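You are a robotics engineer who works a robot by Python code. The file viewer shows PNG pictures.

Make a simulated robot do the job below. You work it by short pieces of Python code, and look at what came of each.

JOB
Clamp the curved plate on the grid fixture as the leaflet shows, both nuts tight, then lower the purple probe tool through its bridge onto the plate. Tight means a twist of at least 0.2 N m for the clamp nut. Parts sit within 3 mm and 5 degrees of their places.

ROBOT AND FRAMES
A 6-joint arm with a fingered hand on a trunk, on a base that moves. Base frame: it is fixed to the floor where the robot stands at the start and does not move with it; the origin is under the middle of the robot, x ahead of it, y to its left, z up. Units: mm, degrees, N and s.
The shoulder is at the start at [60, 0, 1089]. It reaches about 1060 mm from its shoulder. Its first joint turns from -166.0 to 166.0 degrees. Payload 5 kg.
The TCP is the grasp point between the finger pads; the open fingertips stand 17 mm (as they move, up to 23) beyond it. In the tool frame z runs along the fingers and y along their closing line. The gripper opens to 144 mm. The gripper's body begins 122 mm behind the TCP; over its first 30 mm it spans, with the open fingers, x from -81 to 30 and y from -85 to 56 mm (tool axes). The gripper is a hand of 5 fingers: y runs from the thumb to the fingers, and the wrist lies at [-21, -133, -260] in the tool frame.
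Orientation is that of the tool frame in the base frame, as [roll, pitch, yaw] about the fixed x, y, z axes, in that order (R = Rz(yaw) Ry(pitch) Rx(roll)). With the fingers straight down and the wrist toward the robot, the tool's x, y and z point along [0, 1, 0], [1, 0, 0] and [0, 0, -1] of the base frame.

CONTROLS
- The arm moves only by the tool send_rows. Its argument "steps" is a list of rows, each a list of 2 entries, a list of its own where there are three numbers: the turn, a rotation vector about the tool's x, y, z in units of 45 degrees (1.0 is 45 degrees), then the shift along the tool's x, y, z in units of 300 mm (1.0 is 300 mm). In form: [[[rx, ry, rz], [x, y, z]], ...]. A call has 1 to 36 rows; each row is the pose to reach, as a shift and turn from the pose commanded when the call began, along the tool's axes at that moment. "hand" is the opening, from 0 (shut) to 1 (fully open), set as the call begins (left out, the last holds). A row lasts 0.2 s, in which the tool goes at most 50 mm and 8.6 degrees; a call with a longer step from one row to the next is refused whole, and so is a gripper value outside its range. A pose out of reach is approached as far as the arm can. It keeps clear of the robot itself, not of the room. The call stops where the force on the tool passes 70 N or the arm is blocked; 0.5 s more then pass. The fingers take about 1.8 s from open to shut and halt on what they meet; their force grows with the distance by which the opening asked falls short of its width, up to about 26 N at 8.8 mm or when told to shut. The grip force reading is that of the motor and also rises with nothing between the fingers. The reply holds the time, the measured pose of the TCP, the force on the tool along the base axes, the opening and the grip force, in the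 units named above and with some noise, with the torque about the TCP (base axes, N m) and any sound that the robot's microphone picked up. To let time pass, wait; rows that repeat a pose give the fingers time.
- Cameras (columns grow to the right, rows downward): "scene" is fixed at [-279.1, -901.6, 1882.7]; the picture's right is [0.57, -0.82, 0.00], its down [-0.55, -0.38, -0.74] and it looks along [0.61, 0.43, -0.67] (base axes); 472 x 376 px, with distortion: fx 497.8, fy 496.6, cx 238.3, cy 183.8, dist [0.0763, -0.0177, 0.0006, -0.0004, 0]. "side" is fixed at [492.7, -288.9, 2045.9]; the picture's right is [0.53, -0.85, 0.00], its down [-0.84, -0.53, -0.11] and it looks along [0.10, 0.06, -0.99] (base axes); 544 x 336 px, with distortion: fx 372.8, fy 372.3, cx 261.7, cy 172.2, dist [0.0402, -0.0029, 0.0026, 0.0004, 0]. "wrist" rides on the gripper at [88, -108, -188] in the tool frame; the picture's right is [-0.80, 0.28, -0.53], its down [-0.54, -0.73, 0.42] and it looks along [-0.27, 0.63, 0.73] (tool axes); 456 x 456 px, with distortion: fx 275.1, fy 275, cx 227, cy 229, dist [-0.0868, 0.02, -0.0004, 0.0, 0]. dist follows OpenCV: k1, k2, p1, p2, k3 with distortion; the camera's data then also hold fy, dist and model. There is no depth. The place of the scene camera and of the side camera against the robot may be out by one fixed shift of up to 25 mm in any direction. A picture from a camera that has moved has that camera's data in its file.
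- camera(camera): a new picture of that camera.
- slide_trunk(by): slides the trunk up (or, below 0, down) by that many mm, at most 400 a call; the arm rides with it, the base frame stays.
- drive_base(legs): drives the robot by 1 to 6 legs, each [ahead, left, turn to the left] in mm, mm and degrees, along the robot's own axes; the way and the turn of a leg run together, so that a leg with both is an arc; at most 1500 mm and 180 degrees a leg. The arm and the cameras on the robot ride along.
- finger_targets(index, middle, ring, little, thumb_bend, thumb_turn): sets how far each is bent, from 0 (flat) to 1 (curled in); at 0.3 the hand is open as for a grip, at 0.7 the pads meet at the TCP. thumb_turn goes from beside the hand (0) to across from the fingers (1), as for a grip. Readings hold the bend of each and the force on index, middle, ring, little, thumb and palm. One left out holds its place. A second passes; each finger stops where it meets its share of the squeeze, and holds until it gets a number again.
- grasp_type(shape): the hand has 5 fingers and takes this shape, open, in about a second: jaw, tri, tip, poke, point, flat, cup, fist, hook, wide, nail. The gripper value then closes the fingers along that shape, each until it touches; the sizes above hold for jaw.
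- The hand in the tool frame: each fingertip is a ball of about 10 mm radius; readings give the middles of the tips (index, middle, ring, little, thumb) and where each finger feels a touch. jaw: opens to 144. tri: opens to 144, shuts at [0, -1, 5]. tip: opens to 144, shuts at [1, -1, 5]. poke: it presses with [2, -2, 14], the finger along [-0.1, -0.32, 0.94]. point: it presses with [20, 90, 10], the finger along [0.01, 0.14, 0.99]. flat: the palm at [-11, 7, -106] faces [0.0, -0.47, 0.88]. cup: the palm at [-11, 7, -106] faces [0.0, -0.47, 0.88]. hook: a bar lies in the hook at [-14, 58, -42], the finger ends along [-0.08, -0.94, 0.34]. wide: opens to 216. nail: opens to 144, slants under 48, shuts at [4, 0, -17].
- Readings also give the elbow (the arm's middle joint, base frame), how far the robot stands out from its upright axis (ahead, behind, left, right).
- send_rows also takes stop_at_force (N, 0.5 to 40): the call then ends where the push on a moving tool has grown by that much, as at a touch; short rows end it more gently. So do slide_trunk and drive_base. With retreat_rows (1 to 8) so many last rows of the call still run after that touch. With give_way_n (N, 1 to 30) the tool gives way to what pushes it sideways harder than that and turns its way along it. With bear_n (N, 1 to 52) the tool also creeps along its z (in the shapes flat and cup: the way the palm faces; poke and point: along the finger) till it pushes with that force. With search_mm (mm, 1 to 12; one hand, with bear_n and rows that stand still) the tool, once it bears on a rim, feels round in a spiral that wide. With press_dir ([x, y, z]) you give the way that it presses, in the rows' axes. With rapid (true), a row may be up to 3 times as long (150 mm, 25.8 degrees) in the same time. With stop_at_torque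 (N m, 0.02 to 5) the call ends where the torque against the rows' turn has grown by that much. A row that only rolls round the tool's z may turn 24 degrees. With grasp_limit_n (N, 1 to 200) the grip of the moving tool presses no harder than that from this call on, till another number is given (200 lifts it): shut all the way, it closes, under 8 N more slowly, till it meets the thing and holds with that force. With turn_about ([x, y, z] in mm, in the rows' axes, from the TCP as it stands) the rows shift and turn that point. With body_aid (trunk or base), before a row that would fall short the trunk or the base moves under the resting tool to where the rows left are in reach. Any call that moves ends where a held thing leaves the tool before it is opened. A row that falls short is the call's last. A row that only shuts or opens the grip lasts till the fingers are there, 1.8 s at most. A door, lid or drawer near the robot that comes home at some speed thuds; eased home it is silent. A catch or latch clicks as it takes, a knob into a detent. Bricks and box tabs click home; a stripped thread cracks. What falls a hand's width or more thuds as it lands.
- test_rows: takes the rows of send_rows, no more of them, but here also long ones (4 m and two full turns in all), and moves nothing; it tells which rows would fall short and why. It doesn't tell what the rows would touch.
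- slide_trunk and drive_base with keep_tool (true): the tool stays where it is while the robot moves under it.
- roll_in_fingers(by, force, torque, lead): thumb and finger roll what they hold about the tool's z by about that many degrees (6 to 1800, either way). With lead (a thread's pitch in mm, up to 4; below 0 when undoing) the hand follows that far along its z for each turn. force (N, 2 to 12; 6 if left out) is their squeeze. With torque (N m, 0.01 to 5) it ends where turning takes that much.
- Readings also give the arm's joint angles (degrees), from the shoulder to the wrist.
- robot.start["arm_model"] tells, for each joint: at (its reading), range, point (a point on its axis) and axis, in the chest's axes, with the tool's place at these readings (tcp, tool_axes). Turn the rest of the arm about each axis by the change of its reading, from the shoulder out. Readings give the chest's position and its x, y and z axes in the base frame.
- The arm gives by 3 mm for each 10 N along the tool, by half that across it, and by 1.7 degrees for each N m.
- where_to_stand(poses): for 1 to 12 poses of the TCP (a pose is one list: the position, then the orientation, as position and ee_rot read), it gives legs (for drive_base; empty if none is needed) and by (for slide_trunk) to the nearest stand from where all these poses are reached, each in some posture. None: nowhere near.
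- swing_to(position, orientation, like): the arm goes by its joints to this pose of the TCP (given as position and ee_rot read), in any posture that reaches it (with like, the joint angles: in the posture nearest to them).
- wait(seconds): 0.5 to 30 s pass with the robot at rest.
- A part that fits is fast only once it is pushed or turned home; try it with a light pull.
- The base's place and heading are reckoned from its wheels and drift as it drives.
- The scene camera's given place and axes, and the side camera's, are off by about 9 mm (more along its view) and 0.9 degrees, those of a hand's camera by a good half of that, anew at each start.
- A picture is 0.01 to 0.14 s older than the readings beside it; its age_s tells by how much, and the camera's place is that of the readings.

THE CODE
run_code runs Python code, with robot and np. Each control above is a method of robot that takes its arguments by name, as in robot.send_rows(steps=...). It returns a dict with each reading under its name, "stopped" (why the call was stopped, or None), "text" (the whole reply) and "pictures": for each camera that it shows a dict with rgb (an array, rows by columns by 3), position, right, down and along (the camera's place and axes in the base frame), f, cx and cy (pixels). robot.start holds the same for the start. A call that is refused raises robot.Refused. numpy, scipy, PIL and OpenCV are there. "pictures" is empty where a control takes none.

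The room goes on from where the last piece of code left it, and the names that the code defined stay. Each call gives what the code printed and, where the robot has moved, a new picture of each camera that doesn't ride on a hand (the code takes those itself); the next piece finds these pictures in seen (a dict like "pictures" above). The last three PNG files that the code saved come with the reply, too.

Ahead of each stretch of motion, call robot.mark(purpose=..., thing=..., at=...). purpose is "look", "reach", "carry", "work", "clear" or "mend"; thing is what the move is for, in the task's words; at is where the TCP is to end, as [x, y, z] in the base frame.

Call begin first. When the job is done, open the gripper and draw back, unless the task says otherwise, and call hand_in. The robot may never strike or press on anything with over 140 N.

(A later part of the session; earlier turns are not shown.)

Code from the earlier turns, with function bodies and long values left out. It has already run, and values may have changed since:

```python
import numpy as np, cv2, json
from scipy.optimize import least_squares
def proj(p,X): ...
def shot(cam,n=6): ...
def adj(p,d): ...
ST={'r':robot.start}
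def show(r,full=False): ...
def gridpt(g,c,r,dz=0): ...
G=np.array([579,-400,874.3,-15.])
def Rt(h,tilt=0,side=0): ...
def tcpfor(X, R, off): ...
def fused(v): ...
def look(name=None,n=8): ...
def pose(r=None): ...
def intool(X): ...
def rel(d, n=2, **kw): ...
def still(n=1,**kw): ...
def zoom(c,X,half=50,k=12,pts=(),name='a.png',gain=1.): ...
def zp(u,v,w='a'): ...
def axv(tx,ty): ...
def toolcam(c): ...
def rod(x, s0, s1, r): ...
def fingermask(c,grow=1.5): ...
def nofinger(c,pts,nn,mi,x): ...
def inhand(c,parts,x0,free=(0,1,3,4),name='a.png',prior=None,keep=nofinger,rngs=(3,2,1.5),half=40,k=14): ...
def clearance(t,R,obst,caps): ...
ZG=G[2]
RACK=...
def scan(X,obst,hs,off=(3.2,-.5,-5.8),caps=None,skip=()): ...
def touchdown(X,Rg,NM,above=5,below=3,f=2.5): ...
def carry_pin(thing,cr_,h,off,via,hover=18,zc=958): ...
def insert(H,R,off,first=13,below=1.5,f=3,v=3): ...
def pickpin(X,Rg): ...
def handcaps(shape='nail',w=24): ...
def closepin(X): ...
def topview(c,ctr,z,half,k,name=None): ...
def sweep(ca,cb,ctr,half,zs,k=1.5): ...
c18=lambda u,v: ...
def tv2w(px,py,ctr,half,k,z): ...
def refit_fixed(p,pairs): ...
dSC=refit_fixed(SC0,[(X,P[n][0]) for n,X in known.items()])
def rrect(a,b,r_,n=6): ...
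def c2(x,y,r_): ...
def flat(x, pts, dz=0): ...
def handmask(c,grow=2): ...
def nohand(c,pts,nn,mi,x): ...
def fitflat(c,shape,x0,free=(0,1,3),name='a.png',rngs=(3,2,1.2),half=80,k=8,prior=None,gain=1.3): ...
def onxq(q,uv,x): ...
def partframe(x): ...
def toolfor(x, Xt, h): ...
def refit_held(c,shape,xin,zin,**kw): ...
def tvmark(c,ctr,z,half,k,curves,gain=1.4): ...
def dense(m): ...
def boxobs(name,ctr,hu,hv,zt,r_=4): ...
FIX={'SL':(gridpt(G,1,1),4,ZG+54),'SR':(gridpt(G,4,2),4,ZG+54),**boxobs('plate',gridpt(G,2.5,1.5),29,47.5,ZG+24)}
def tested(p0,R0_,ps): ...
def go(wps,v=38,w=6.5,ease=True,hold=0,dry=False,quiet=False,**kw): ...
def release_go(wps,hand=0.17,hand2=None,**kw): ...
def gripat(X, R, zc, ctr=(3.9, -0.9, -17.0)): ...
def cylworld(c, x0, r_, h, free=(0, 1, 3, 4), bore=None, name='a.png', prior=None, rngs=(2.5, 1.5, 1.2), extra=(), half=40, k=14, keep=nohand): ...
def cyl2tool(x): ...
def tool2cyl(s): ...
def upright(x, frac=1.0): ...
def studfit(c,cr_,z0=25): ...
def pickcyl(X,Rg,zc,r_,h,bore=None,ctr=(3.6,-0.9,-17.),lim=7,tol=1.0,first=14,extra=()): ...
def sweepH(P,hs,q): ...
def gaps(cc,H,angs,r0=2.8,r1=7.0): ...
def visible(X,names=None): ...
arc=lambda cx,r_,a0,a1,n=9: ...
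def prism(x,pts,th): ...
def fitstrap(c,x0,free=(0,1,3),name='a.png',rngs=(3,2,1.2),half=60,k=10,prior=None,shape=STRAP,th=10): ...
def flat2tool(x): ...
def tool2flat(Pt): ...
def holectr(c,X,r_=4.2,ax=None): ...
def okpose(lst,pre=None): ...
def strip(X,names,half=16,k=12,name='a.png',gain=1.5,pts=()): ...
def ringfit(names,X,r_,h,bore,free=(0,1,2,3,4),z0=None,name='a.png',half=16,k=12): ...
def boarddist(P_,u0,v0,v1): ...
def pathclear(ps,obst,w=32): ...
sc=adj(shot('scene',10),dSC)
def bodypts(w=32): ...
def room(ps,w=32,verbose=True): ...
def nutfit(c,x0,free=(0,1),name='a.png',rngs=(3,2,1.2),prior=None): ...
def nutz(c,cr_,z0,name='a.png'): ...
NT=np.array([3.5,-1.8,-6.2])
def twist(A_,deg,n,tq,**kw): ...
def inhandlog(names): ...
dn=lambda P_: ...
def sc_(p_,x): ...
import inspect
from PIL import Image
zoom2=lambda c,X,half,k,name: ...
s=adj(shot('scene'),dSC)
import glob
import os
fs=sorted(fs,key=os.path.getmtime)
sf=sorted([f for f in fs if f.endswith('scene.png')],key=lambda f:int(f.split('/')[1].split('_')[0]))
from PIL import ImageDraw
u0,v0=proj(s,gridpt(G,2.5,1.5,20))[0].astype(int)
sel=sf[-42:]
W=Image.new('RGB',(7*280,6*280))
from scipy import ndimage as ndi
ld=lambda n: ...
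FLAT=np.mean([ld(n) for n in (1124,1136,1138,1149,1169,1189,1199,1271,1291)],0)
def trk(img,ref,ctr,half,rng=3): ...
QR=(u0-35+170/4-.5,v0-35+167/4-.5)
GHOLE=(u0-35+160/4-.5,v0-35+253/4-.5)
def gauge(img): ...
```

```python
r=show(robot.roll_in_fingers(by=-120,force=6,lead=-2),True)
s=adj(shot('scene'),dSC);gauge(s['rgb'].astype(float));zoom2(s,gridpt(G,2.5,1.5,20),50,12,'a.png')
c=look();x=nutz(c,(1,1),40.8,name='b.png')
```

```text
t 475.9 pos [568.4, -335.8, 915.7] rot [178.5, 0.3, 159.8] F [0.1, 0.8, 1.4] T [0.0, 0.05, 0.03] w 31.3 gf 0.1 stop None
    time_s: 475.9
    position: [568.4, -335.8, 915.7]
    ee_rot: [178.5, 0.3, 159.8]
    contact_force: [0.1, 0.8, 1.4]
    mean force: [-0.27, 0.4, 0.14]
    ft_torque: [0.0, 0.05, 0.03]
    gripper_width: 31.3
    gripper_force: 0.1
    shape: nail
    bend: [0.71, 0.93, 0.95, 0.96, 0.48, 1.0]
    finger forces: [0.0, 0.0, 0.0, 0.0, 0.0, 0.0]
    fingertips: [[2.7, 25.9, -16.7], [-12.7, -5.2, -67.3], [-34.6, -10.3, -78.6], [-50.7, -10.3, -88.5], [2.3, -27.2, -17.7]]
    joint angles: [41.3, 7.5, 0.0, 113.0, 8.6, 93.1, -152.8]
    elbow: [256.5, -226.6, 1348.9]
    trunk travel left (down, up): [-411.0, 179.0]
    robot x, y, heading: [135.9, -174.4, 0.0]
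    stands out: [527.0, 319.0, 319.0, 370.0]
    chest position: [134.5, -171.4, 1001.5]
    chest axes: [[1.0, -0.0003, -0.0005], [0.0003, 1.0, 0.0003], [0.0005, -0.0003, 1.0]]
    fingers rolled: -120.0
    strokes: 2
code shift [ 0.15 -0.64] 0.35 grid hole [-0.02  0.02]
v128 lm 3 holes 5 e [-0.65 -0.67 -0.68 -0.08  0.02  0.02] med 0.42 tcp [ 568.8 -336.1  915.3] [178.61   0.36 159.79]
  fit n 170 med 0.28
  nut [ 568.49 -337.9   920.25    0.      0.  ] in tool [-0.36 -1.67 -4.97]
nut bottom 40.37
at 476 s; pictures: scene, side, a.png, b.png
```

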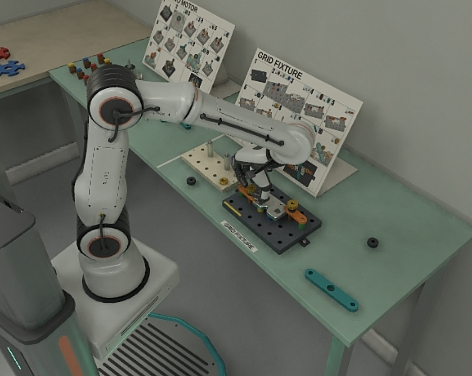

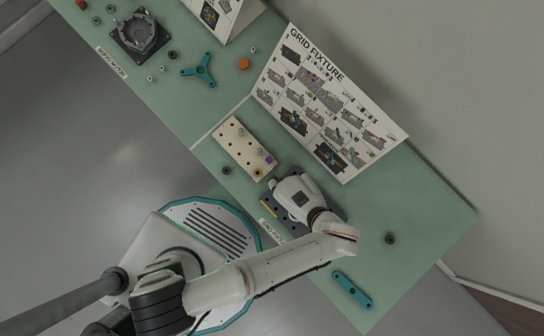

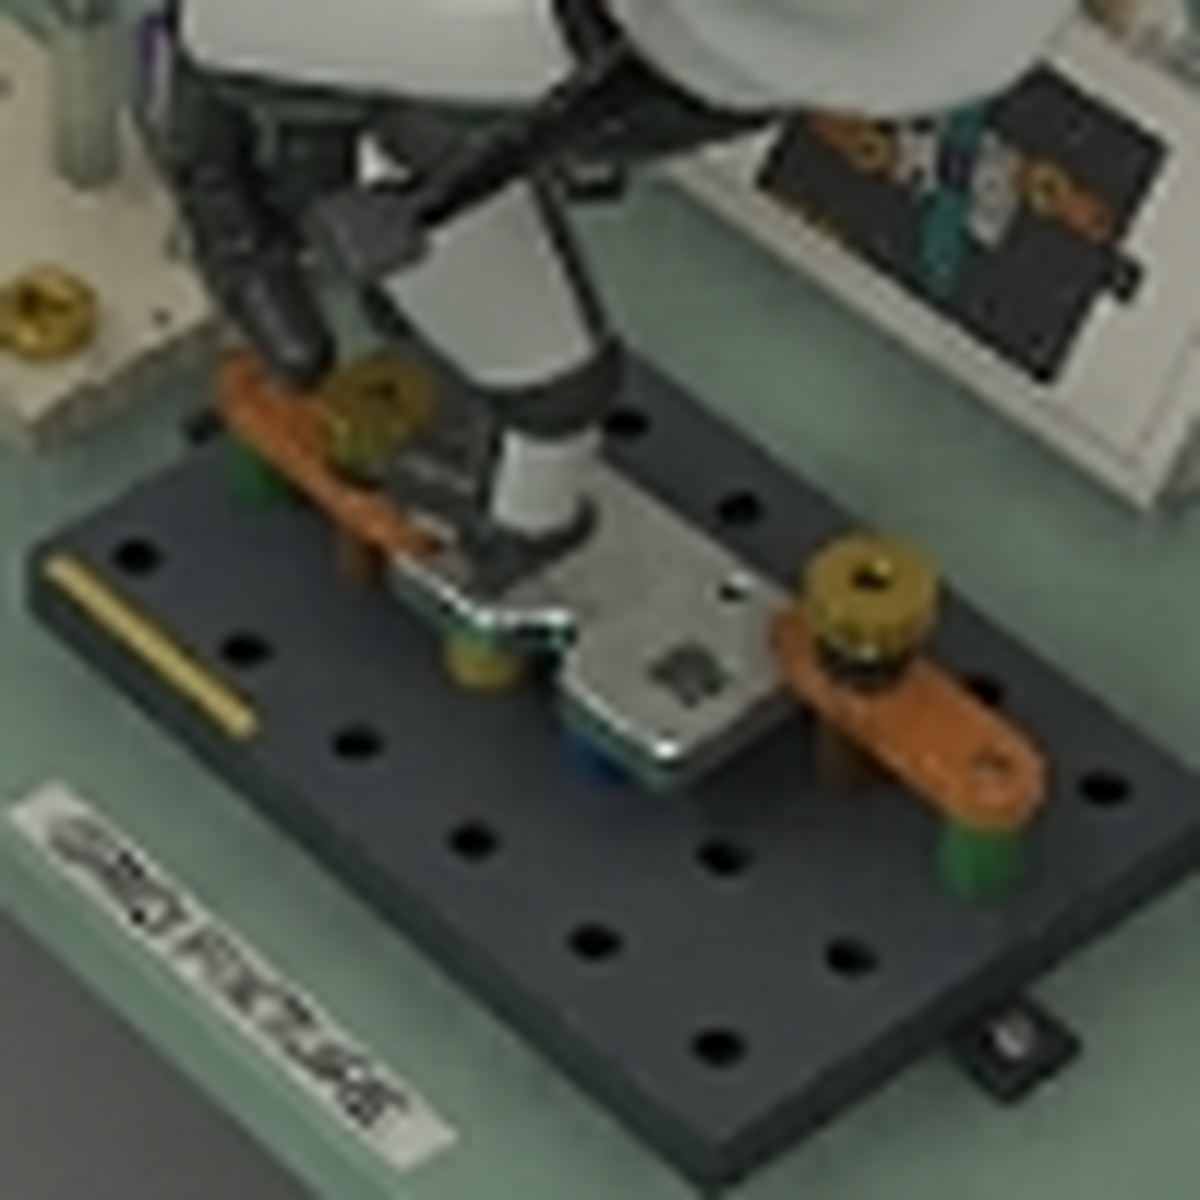

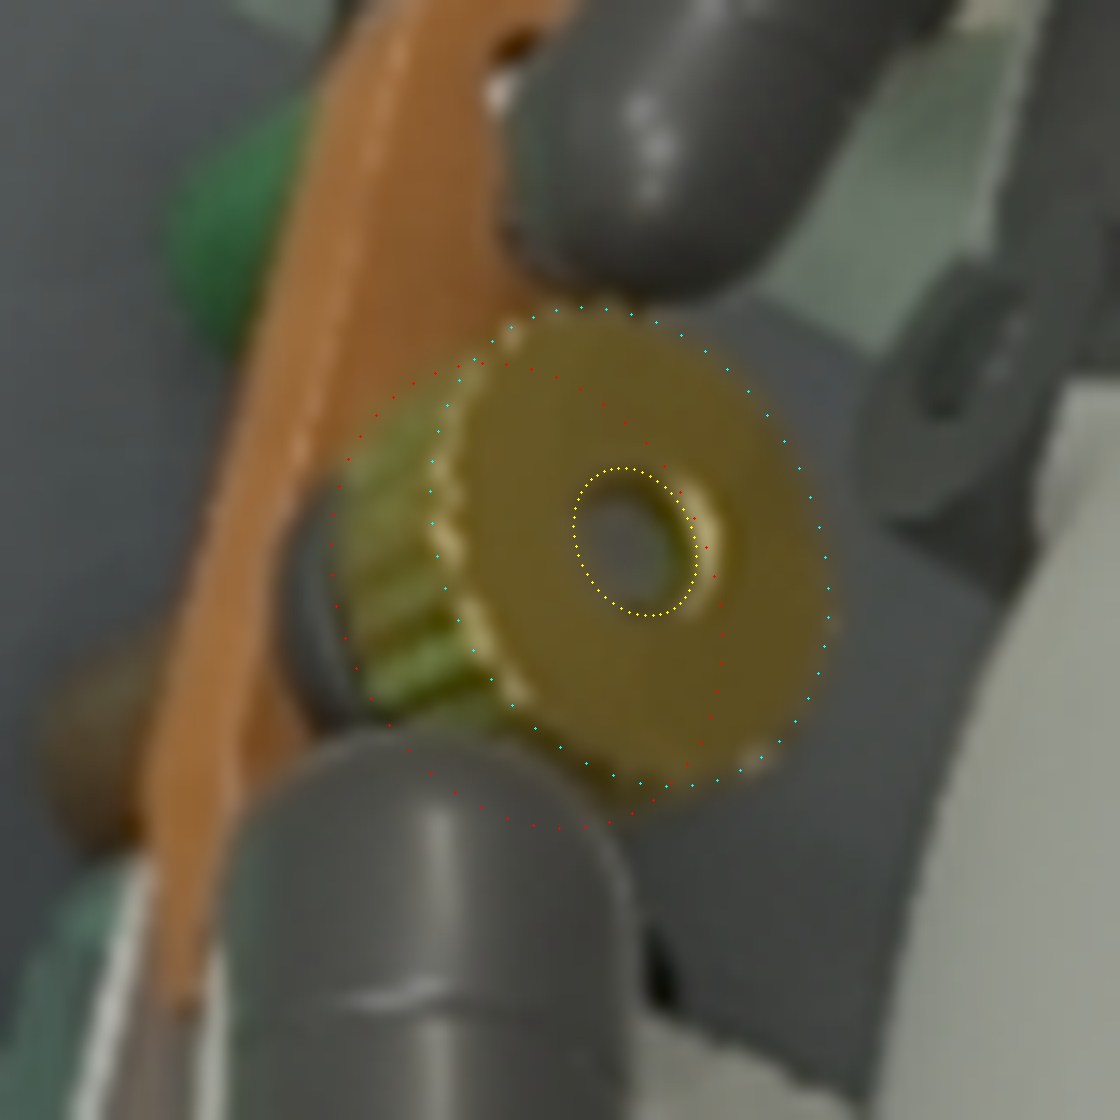

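```python
AL=gridpt(G,1,1,40.9)
wp=[(tcpfor(AL,Rt(h,1.5),NT),Rt(h,1.5)) for h in (70,50,30)]
r=go(wp,w=8,hand=0.27,stop_at_force=4)
c=look();o=intool(AL);print(o.round(2))
t,R=pose();d=o-np.array(NT)
if np.abs(d).max()>1.0: r=rel(R@d*.8,1,hand=0,grasp_limit_n=10)
r=still(1,hand=0,grasp_limit_n=10)
r=twist(AL,-55,8,0.4)
s=adj(shot('scene'),dSC);gauge(s['rgb'].astype(float));zoom2(s,gridpt(G,2.5,1.5,20),50,12,'a.png')
c=look();x=nutz(c,(1,1),40.8,name='b.png')
```

```text
rows 9 ikerr 0.0 maxdq 8 minJ2 -12.0 minJ6 53.0 maxJ4 134.0 qend [  43.  -12.    0.  134.   33.   53. -102.]
t 478.2 pos [571.2, -341.0, 914.6] rot [178.1, 0.0, 105.0] F [-1.6, 0.0, -0.7] T [-0.02, -0.05, -0.03] w 36.9 gf 0.1 stop None
    finger forces: [0.0, 0.0, 0.0, 0.0, 0.1, 0.0]
    joints allow a turn about the tool's z of: [20.0, -70.0]
v129 lm 70 holes 6 e [ 0.66  0.57  0.66  0.06 -0.03 -0.09] med 0.13 tcp [ 571.8 -340.8  915. ] [178.06  -0.1  104.92]
[ 3.66 -2.25 -5.4 ]
t 479.9 pos [571.4, -341.2, 914.6] rot [178.1, 0.1, 105.0] F [1.7, 0.8, -0.1] T [-0.01, 0.02, 0.01] w 21.1 gf 10.1 stop None
    mean force: [0.79, 0.1, -0.05]
    finger forces: [9.0, 0.0, 0.1, 0.1, 7.9, 0.0]
    touch: [[4.3, 12.7, -15.8], -, -, -, [2.3, -15.2, -17.8]]
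    joints allow a turn about the tool's z of: [20.0, -70.0]
v130 lm 70 holes 6 e [-0.29  0.71 -0.08  0.02 -0.01  0.01] med 0.14 tcp [ 571.  -340.9  914.3] [178.09   0.   105.04]
t 482.0 pos [573.4, -337.7, 915.5] rot [178.0, -0.2, 160.1] F [-0.4, 1.0, 0.7] T [-0.04, 0.02, -0.03] w 21.0 gf 9.9 stop None
    finger forces: [8.9, 0.0, 0.0, 0.0, 8.5, 0.1]
    touch: [[4.3, 11.5, -15.8], -, -, -, [2.3, -15.3, -18.2]]
    joints allow a turn about the tool's z of: [80.0, -20.0]
torque about the stud [-0.026  0.025 -0.029] [[4.3, 19.8, -15.7], [-11.1, -3.4, -82.2], [-35.1, -6.7, -93.4], [-51.9, -8.1, -99.9], [3.8, -24.7, -18.1]]
code shift [ 0.09 -0.13] 0.35 grid hole [-0.02  0.02]
v131 lm 3 holes 5 e [-0.67 -0.09 -0.78 -0.11 -0.   -0.06] med 0.57 tcp [ 572.7 -337.5  914.5] [178.18  -0.18 160.  ]
  fit n 154 med 0.21
  nut [ 568.49 -337.9   920.76    0.      0.  ] in tool [ 3.87 -1.65 -6.28]
nut bottom 40.88
at 482 s; pictures: scene, side, a.png, b.png
```

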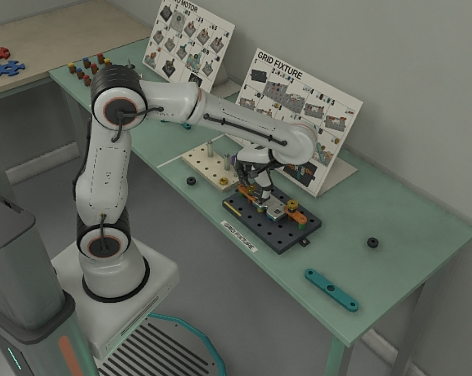

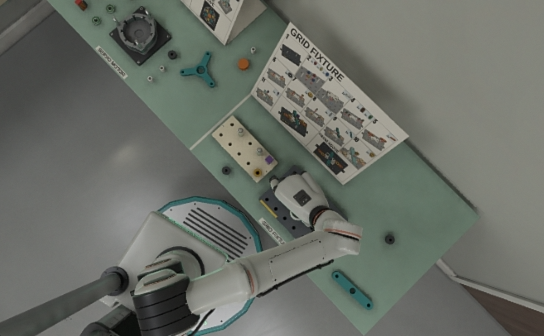

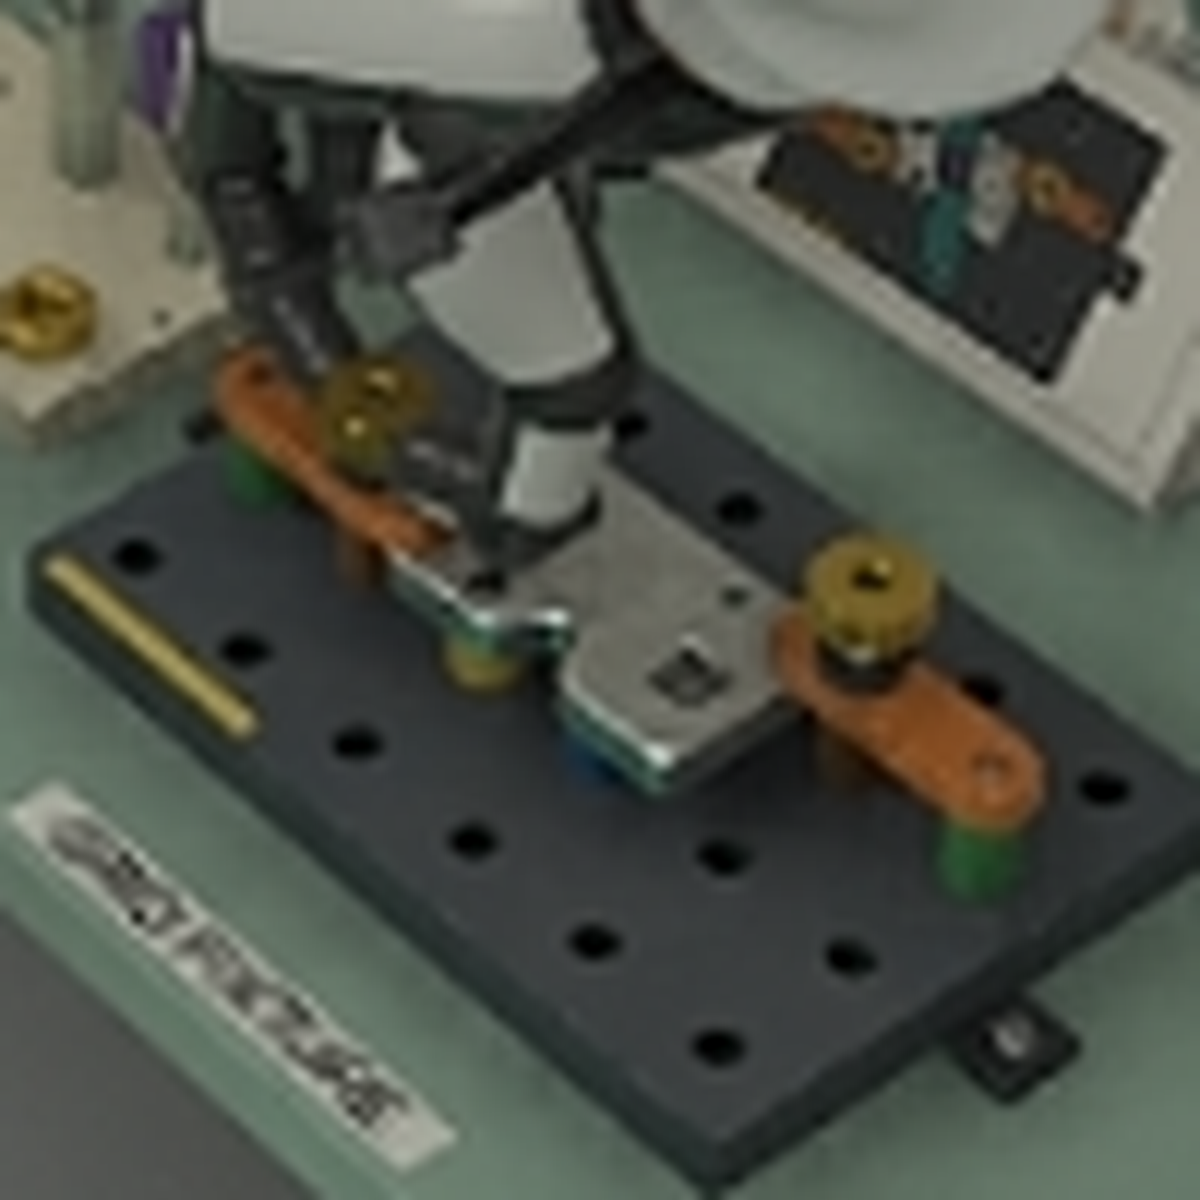

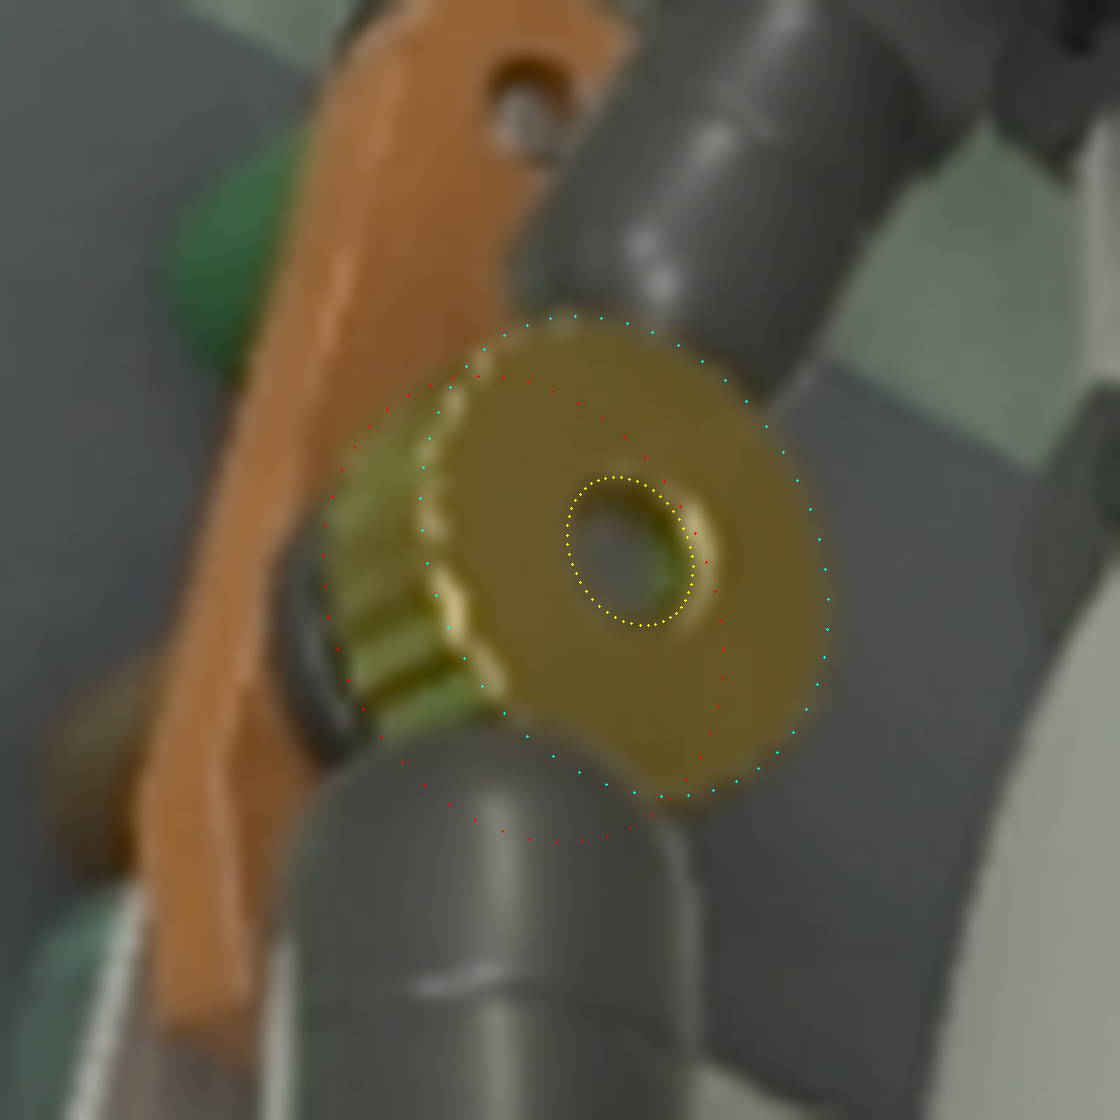

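```python
r=twist(AL,-12,3,0.4)
s=adj(shot('scene'),dSC);gauge(s['rgb'].astype(float))
AR=gridpt(G,4,2,45.8)
for h in (0,10,20,30,40):
    Rg=Rt(h,1.5);tf=tcpfor(AR,Rg,NT);t,R=pose()
    try:
        ps=go([(t+[0,0,26],R),((t+tf)/2+[0,0,42],Rt((h+97)/2,1.5)),(tf+[0,0,30],Rg),(tf+[0,0,19],Rg)],dry=True);print(h,room(ps,38))
    except Exception as e: print(h,e)
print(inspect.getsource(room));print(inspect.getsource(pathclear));print(FIX.keys(),RACK.keys())
```

```text
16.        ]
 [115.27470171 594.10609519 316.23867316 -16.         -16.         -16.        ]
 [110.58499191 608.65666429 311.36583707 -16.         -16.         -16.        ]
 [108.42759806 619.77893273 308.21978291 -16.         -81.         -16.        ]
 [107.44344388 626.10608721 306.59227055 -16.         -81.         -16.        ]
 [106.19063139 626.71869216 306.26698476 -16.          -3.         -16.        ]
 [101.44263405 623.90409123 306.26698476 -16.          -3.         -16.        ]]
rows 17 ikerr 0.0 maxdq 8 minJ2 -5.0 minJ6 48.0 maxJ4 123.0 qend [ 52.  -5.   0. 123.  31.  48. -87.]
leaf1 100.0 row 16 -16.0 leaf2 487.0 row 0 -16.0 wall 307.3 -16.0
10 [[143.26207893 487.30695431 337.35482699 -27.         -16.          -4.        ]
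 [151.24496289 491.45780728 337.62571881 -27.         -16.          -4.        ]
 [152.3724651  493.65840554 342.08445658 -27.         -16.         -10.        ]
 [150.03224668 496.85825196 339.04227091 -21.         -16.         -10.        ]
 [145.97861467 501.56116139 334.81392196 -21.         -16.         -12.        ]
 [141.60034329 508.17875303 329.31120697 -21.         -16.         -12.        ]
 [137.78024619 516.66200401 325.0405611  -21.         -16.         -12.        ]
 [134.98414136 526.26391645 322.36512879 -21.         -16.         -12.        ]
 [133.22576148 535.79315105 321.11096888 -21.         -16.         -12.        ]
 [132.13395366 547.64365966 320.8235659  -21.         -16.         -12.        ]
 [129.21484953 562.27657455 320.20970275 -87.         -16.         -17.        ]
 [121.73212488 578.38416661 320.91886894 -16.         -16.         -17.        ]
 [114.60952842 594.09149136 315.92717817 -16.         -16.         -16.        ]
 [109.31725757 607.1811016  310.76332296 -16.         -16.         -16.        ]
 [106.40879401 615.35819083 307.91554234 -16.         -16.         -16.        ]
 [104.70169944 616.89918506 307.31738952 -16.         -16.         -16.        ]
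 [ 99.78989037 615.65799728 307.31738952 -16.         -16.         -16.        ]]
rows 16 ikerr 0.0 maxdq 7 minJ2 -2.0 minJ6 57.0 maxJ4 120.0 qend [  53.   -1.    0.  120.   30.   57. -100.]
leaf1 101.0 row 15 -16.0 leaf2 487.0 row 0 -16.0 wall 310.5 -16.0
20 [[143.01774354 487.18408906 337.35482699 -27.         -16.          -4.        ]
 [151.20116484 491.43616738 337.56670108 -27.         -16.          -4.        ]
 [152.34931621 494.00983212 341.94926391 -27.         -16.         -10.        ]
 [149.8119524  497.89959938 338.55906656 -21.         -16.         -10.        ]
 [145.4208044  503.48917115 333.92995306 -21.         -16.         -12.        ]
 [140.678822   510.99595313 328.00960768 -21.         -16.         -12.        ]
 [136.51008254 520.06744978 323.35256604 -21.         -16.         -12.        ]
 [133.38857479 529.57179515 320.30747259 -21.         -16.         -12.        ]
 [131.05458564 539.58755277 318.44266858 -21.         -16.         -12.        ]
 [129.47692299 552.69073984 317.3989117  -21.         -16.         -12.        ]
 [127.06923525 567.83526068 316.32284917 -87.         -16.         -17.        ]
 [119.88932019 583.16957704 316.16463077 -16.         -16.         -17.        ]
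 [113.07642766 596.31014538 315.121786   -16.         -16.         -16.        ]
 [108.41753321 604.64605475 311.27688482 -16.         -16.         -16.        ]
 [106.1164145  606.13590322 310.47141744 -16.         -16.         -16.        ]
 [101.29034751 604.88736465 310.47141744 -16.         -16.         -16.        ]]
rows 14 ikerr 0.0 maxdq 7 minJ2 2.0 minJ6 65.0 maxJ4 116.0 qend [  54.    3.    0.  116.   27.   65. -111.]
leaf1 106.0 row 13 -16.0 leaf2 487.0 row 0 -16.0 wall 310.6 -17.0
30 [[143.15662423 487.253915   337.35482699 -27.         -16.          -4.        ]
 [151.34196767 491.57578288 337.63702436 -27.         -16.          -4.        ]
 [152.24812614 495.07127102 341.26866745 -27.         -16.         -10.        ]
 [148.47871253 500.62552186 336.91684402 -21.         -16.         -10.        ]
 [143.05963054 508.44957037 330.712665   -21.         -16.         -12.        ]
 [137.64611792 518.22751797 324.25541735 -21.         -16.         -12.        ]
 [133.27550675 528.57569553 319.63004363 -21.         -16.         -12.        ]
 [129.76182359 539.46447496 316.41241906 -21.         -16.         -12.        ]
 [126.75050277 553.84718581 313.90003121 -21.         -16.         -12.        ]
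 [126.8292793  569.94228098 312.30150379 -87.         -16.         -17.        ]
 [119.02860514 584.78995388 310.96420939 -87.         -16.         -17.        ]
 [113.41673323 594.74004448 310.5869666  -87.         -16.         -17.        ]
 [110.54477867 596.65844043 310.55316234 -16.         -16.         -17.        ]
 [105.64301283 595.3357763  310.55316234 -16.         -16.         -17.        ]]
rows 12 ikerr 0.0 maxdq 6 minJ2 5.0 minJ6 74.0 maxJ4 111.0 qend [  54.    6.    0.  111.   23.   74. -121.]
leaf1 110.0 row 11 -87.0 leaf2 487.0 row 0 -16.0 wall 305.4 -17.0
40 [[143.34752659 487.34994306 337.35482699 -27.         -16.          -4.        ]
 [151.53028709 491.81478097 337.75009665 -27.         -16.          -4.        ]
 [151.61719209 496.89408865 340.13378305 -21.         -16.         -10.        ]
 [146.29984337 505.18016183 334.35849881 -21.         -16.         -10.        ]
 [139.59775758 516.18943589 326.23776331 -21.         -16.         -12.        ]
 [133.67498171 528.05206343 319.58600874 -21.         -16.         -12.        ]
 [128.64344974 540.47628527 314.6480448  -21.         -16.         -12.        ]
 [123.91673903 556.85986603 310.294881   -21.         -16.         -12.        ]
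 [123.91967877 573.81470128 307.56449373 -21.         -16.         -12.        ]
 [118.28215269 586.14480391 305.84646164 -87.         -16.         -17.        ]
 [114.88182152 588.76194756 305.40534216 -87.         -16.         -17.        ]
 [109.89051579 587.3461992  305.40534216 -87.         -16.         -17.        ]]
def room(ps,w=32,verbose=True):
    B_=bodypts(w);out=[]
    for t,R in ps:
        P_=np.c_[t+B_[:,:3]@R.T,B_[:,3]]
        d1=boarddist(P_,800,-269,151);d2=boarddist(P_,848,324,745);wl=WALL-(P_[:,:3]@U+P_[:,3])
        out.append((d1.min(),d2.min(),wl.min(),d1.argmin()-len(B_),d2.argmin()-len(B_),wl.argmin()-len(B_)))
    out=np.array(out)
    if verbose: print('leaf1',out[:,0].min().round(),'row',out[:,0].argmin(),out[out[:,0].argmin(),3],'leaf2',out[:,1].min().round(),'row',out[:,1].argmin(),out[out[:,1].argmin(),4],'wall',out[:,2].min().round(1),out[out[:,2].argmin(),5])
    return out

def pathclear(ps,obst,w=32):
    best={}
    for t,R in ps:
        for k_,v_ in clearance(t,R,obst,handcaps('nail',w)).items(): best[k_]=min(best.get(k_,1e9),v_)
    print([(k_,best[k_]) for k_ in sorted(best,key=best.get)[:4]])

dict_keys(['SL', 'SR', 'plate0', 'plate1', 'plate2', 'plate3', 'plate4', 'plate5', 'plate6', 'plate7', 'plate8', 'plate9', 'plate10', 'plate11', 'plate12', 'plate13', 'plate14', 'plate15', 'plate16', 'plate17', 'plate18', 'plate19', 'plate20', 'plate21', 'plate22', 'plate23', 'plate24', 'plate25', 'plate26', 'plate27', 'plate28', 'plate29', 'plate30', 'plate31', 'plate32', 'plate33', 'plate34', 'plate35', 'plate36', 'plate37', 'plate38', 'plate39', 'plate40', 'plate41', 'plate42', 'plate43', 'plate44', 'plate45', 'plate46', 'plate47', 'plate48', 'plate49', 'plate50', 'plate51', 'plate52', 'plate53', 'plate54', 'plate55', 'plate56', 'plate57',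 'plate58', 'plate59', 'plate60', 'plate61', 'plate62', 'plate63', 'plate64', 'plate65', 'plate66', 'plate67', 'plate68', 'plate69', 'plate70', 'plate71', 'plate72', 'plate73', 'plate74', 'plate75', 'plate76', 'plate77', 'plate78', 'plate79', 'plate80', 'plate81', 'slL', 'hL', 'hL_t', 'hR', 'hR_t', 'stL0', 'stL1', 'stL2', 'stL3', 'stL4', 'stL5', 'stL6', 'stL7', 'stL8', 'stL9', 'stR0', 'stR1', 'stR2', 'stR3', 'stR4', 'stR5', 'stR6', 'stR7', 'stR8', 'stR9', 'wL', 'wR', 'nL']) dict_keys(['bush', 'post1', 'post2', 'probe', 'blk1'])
at 483 s; pictures: scene, side
```

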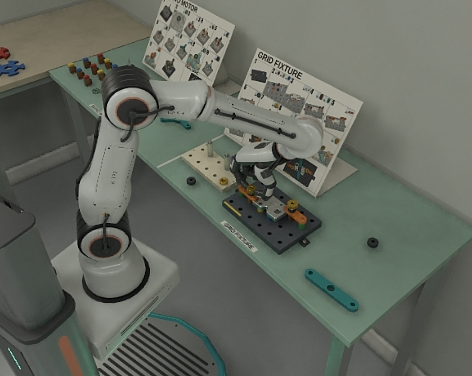

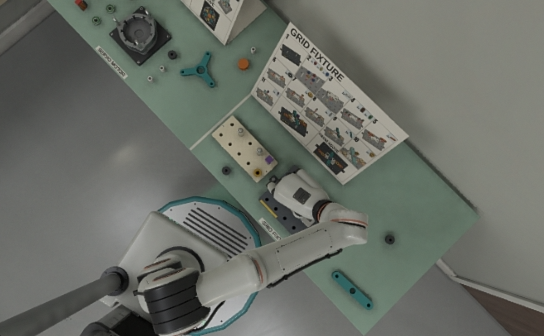

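```python
gauge(s['rgb'].astype(float));print(ST['r']['position'],ST['r']['ee_rot'],ST['r']['contact_force'])
Rg=Rt(40,1.5);tf=tcpfor(AR,Rg,NT);t,R=pose()
wp=[(t+[0,0,26],R),((t+tf)/2+[0,0,40],Rt(68,1.5)),(tf+[0,0,30],Rg),(tf+[0,0,19],Rg)]
ps=go(wp,dry=True);pathclear(ps[2:],{**FIX,**RACK},38)
ST['thing']='left clamp nut';ST['next']='right clamp nut'
r=release_go(wp,hand=0.27)
c=look();x=nutfit(c,np.r_[AR,0,0],(2,3,4),name='b.png',rngs=(4,3,2,1.2));print(x[2]-ZG,intool(AR).round(2))
s=adj(shot('scene'),dSC);zoom2(s,gridpt(G,2.5,1.5,20),50,12,'a.png');gauge(s['rgb'].astype(float))
```

```text
code shift [ 0.01 -0.12] 0.34 grid hole [-0.03  0.03]
[572.2, -335.5, 914.3] [178.1, -0.4, 172.0] [-1.6, -2.0, 1.8]
rows 12 ikerr 0.0 maxdq 6 minJ2 6.0 minJ6 74.0 maxJ4 111.0 qend [  54.    6.    0.  111.   23.   74. -121.]
[('nL', 21.6), ('SR', 22.4), ('SL', 27.2), ('wR', 28.3)]
rows 12 ikerr 0.0 maxdq 6 minJ2 6.0 minJ6 74.0 maxJ4 111.0 qend [  54.    6.    0.  111.   23.   74. -121.]
t 484.8 pos [572.6, -336.7, 913.9] rot [178.1, -0.2, 171.9] F [-0.4, -0.3, 0.1] T [0.01, 0.01, -0.02] w 38.9 gf 0.0 stop None
    mean force: [-0.27, -0.07, -0.1]
    finger forces: [0.0, 0.1, 0.1, 0.0, 0.0, 0.0]
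    joints allow a turn about the tool's z of: [90.0, -10.0]
t 487.7 pos [580.5, -466.1, 937.6] rot [178.9, -0.3, 115.3] F [-0.4, 0.5, -0.6] T [0.0, 0.02, 0.04] w 39.1 gf 0.1 stop None
    finger forces: [0.0, 0.0, 0.1, 0.0, 0.0, 0.1]
    joints allow a turn about the tool's z of: [50.0, -50.0]
v133 lm 89 holes 11 e [ 0.51 -0.4  -0.08  0.04 -0.05 -0.01] med 0.15 tcp [ 580.8 -466.8  938.1] [178.76  -0.3  115.27]
  fit n 199 med 0.27
  nut [ 576.56 -464.14  925.2     1.45   -0.41] in tool [ 4.13 -2.98 12.91]
45.3137733994206 [ 4.13 -2.98 12.86]
code shift [ 0.08 -0.12] 0.32 grid hole [-0.04  0.02]
at 488 s; pictures: scene, side, b.png, a.png
```

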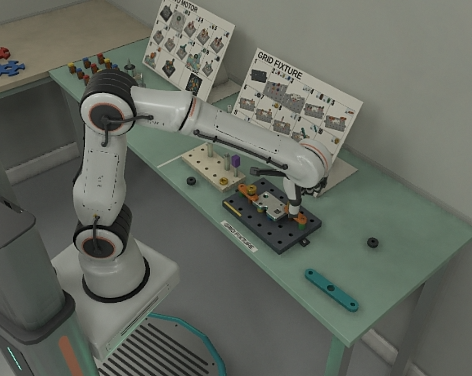

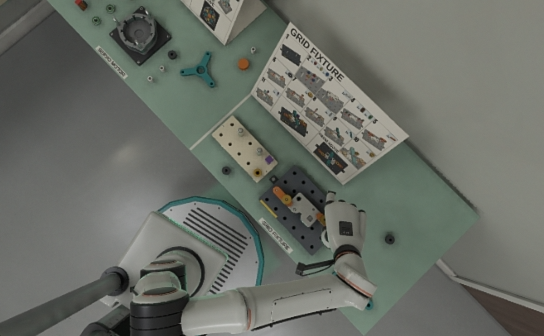

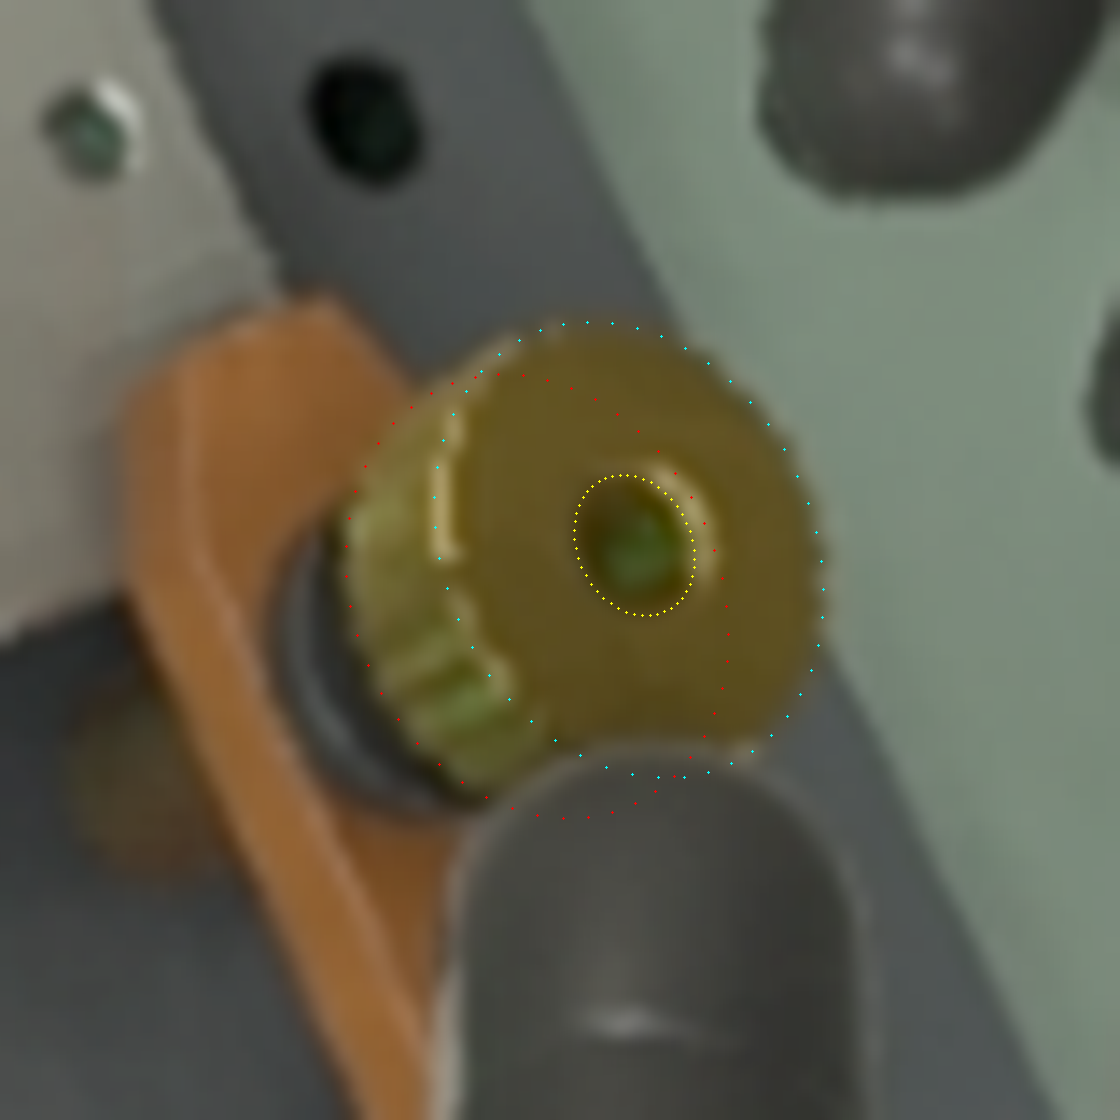

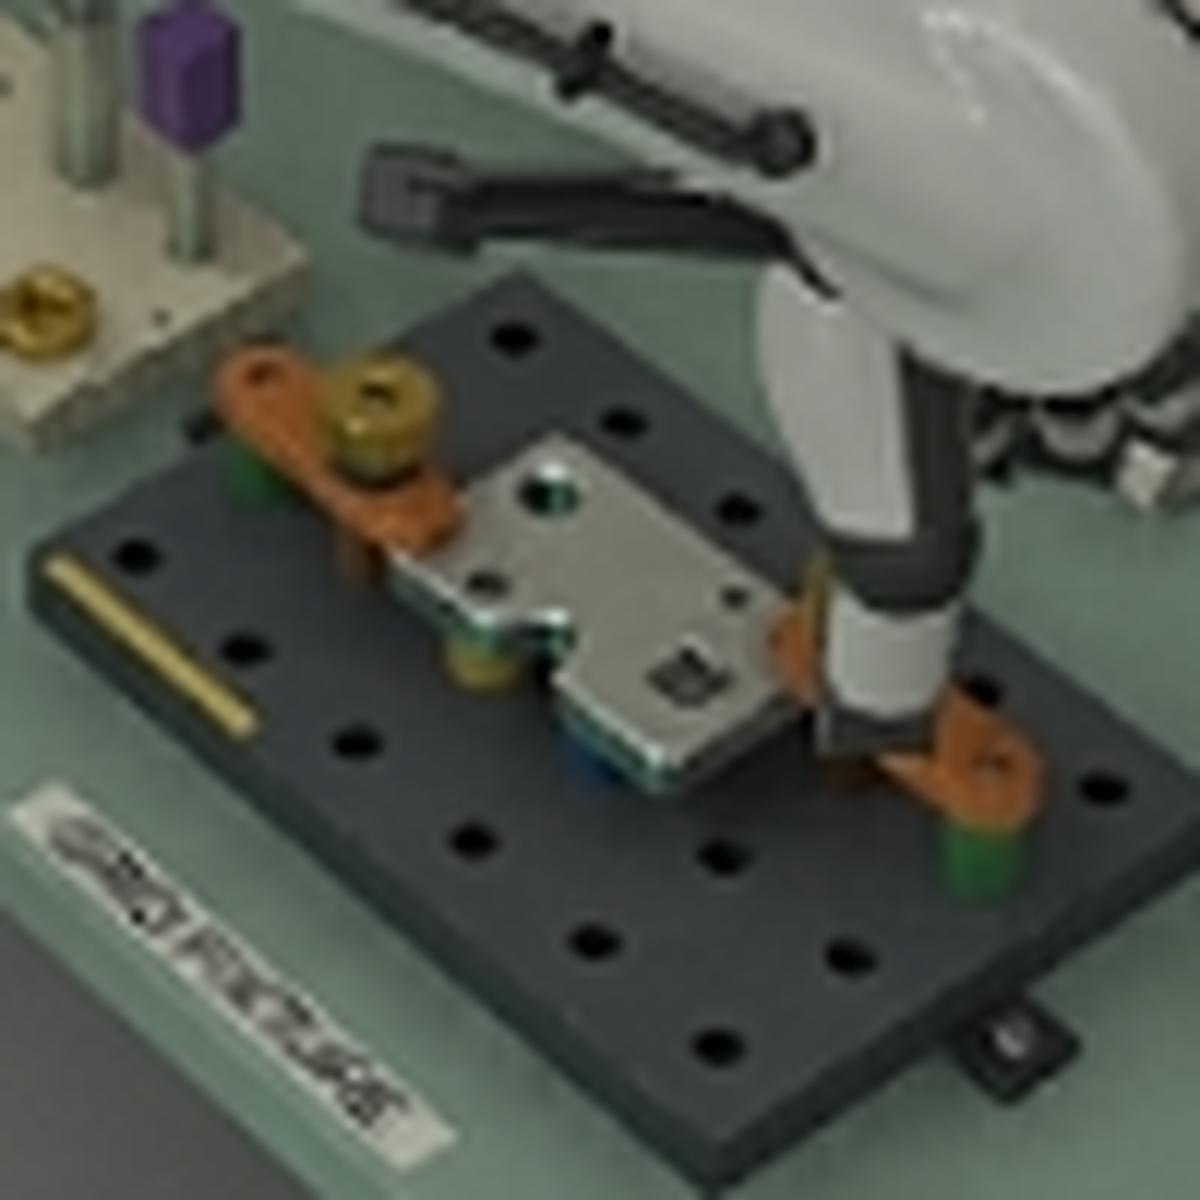

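```python
AR=gridpt(G,4,2,45.7);tf=tcpfor(AR,Rg,NT)
robot.mark(purpose='reach',thing='right clamp nut',at=list(map(float,tf)))
r=go([(tf+[0,0,6],Rg,6),(tf,Rg,4)],ease=False,stop_at_force=3,quiet=True)
c=look();o=intool(AR);print('nut in tool',o.round(2))
t,R=pose();d=o-np.array(NT)
if np.abs(d).max()>.9: r=rel(R@d*.7,1,hand=0,grasp_limit_n=6)
r=still(1,hand=0,grasp_limit_n=6)
c=look();print('nut in tool',intool(AR).round(2),r['fingertips']);x=nutz(c,(4,2),45.4,name='b.png')
```

```text
t 489.0 pos [579.0, -467.5, 918.4] rot [178.7, 0.3, 114.8] F [0.1, 1.0, -0.2] T [-0.02, 0.01, 0.03] w 39.1 gf 0.1 stop None
    finger forces: [0.0, 0.1, 0.0, 0.0, 0.0, 0.0]
    joints allow a turn about the tool's z of: [50.0, -50.0]
v134 lm 77 holes 12 e [-0.74  0.5   0.26  0.01  0.04  0.04] med 0.13 tcp [ 579.8 -466.6  919.1] [178.7    0.27 114.83]
nut in tool [ 3.57 -1.73 -6.08]
t 490.5 pos [580.2, -465.5, 918.9] rot [178.7, 0.3, 114.8] F [1.9, -0.2, 0.7] T [0.02, 0.02, -0.03] w 21.5 gf 5.8 stop None
    mean force: [0.73, 0.17, 0.07]
    finger forces: [5.9, 0.1, 0.1, 0.0, 4.0, 0.1]
    touch: [[4.5, 12.2, -16.5], -, -, -, [2.0, -15.6, -18.0]]
    joints allow a turn about the tool's z of: [50.0, -50.0]
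v135 lm 78 holes 13 e [ 0.23 -0.35 -0.46  0.02  0.   -0.04] med 0.15 tcp [ 580.3 -466.2  918.4] [178.73   0.32 114.78]
nut in tool [ 3.35 -2.38 -6.8 ] [[3.8, 19.2, -16.0], [-12.5, -6.1, -76.1], [-34.2, -9.9, -85.1], [-51.0, -9.4, -95.5], [3.6, -24.8, -17.9]]
  fit n 149 med 0.21
  nut [ 576.56 -464.14  925.57    0.      0.  ] in tool [ 3.35 -2.37 -7.23]
nut bottom 45.69
at 491 s; pictures: scene, side, b.png
```

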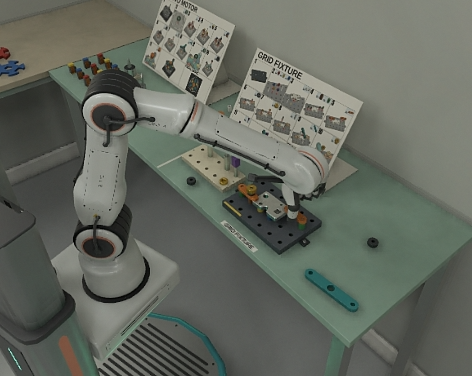

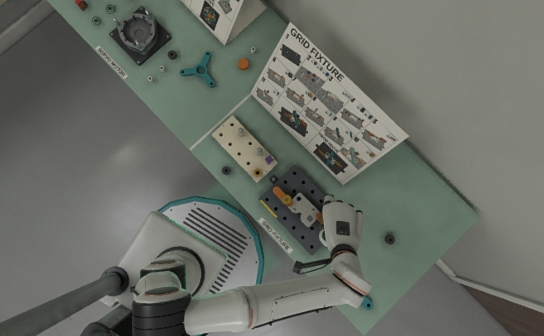

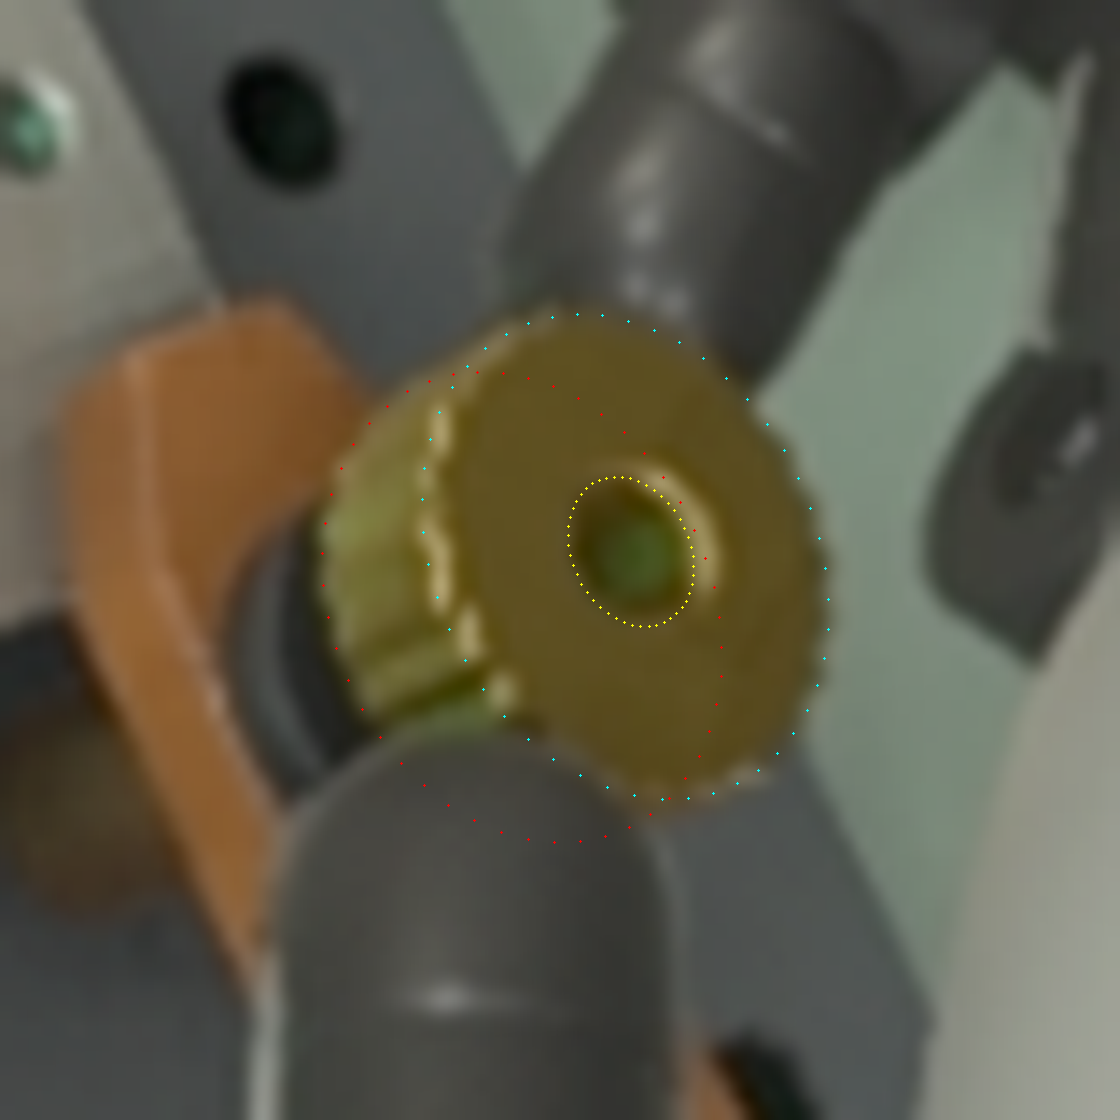

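```python
robot.mark(purpose='work',thing='right clamp nut',at=list(map(float,pose()[0]-[0,0,4.5])))
r=show(robot.roll_in_fingers(by=800,force=6,lead=2))
c=look();x=nutz(c,(4,2),41.5,name='b.png');print(r['fingertips'])
s=adj(shot('scene'),dSC);zoom2(s,gridpt(G,2.5,1.5,20),50,12,'a.png');gauge(s['rgb'].astype(float))
```

```text
t 538.2 pos [580.1, -466.5, 915.5] rot [178.7, 0.3, 114.8] F [0.5, -0.1, -0.2] T [-0.02, 0.05, -0.01] w 28.5 gf 0.1 stop None
    finger forces: [0.1, 0.2, 0.1, 0.0, 0.0, 0.0]
    fingers rolled: 798.0
    strokes: 24
v136 lm 77 holes 13 e [-0.08  0.32  0.35 -0.02 -0.04  0.04] med 0.16 tcp [ 580.  -466.4  915. ] [178.71   0.34 114.78]
  fit n 187 med 0.18
  nut [ 576.56 -464.14  921.87    0.      0.  ] in tool [ 3.47 -2.04 -6.98]
nut bottom 41.99
[[8.7, 23.9, -16.3], [-12.4, -6.0, -64.7], [-35.4, -10.9, -75.8], [-50.4, -11.1, -87.3], [-3.0, -28.2, -18.6]]
code shift [ 0.05 -0.13] 0.34 grid hole [-0.03  0.01]
at 538 s; pictures: scene, side, b.png, a.png
```

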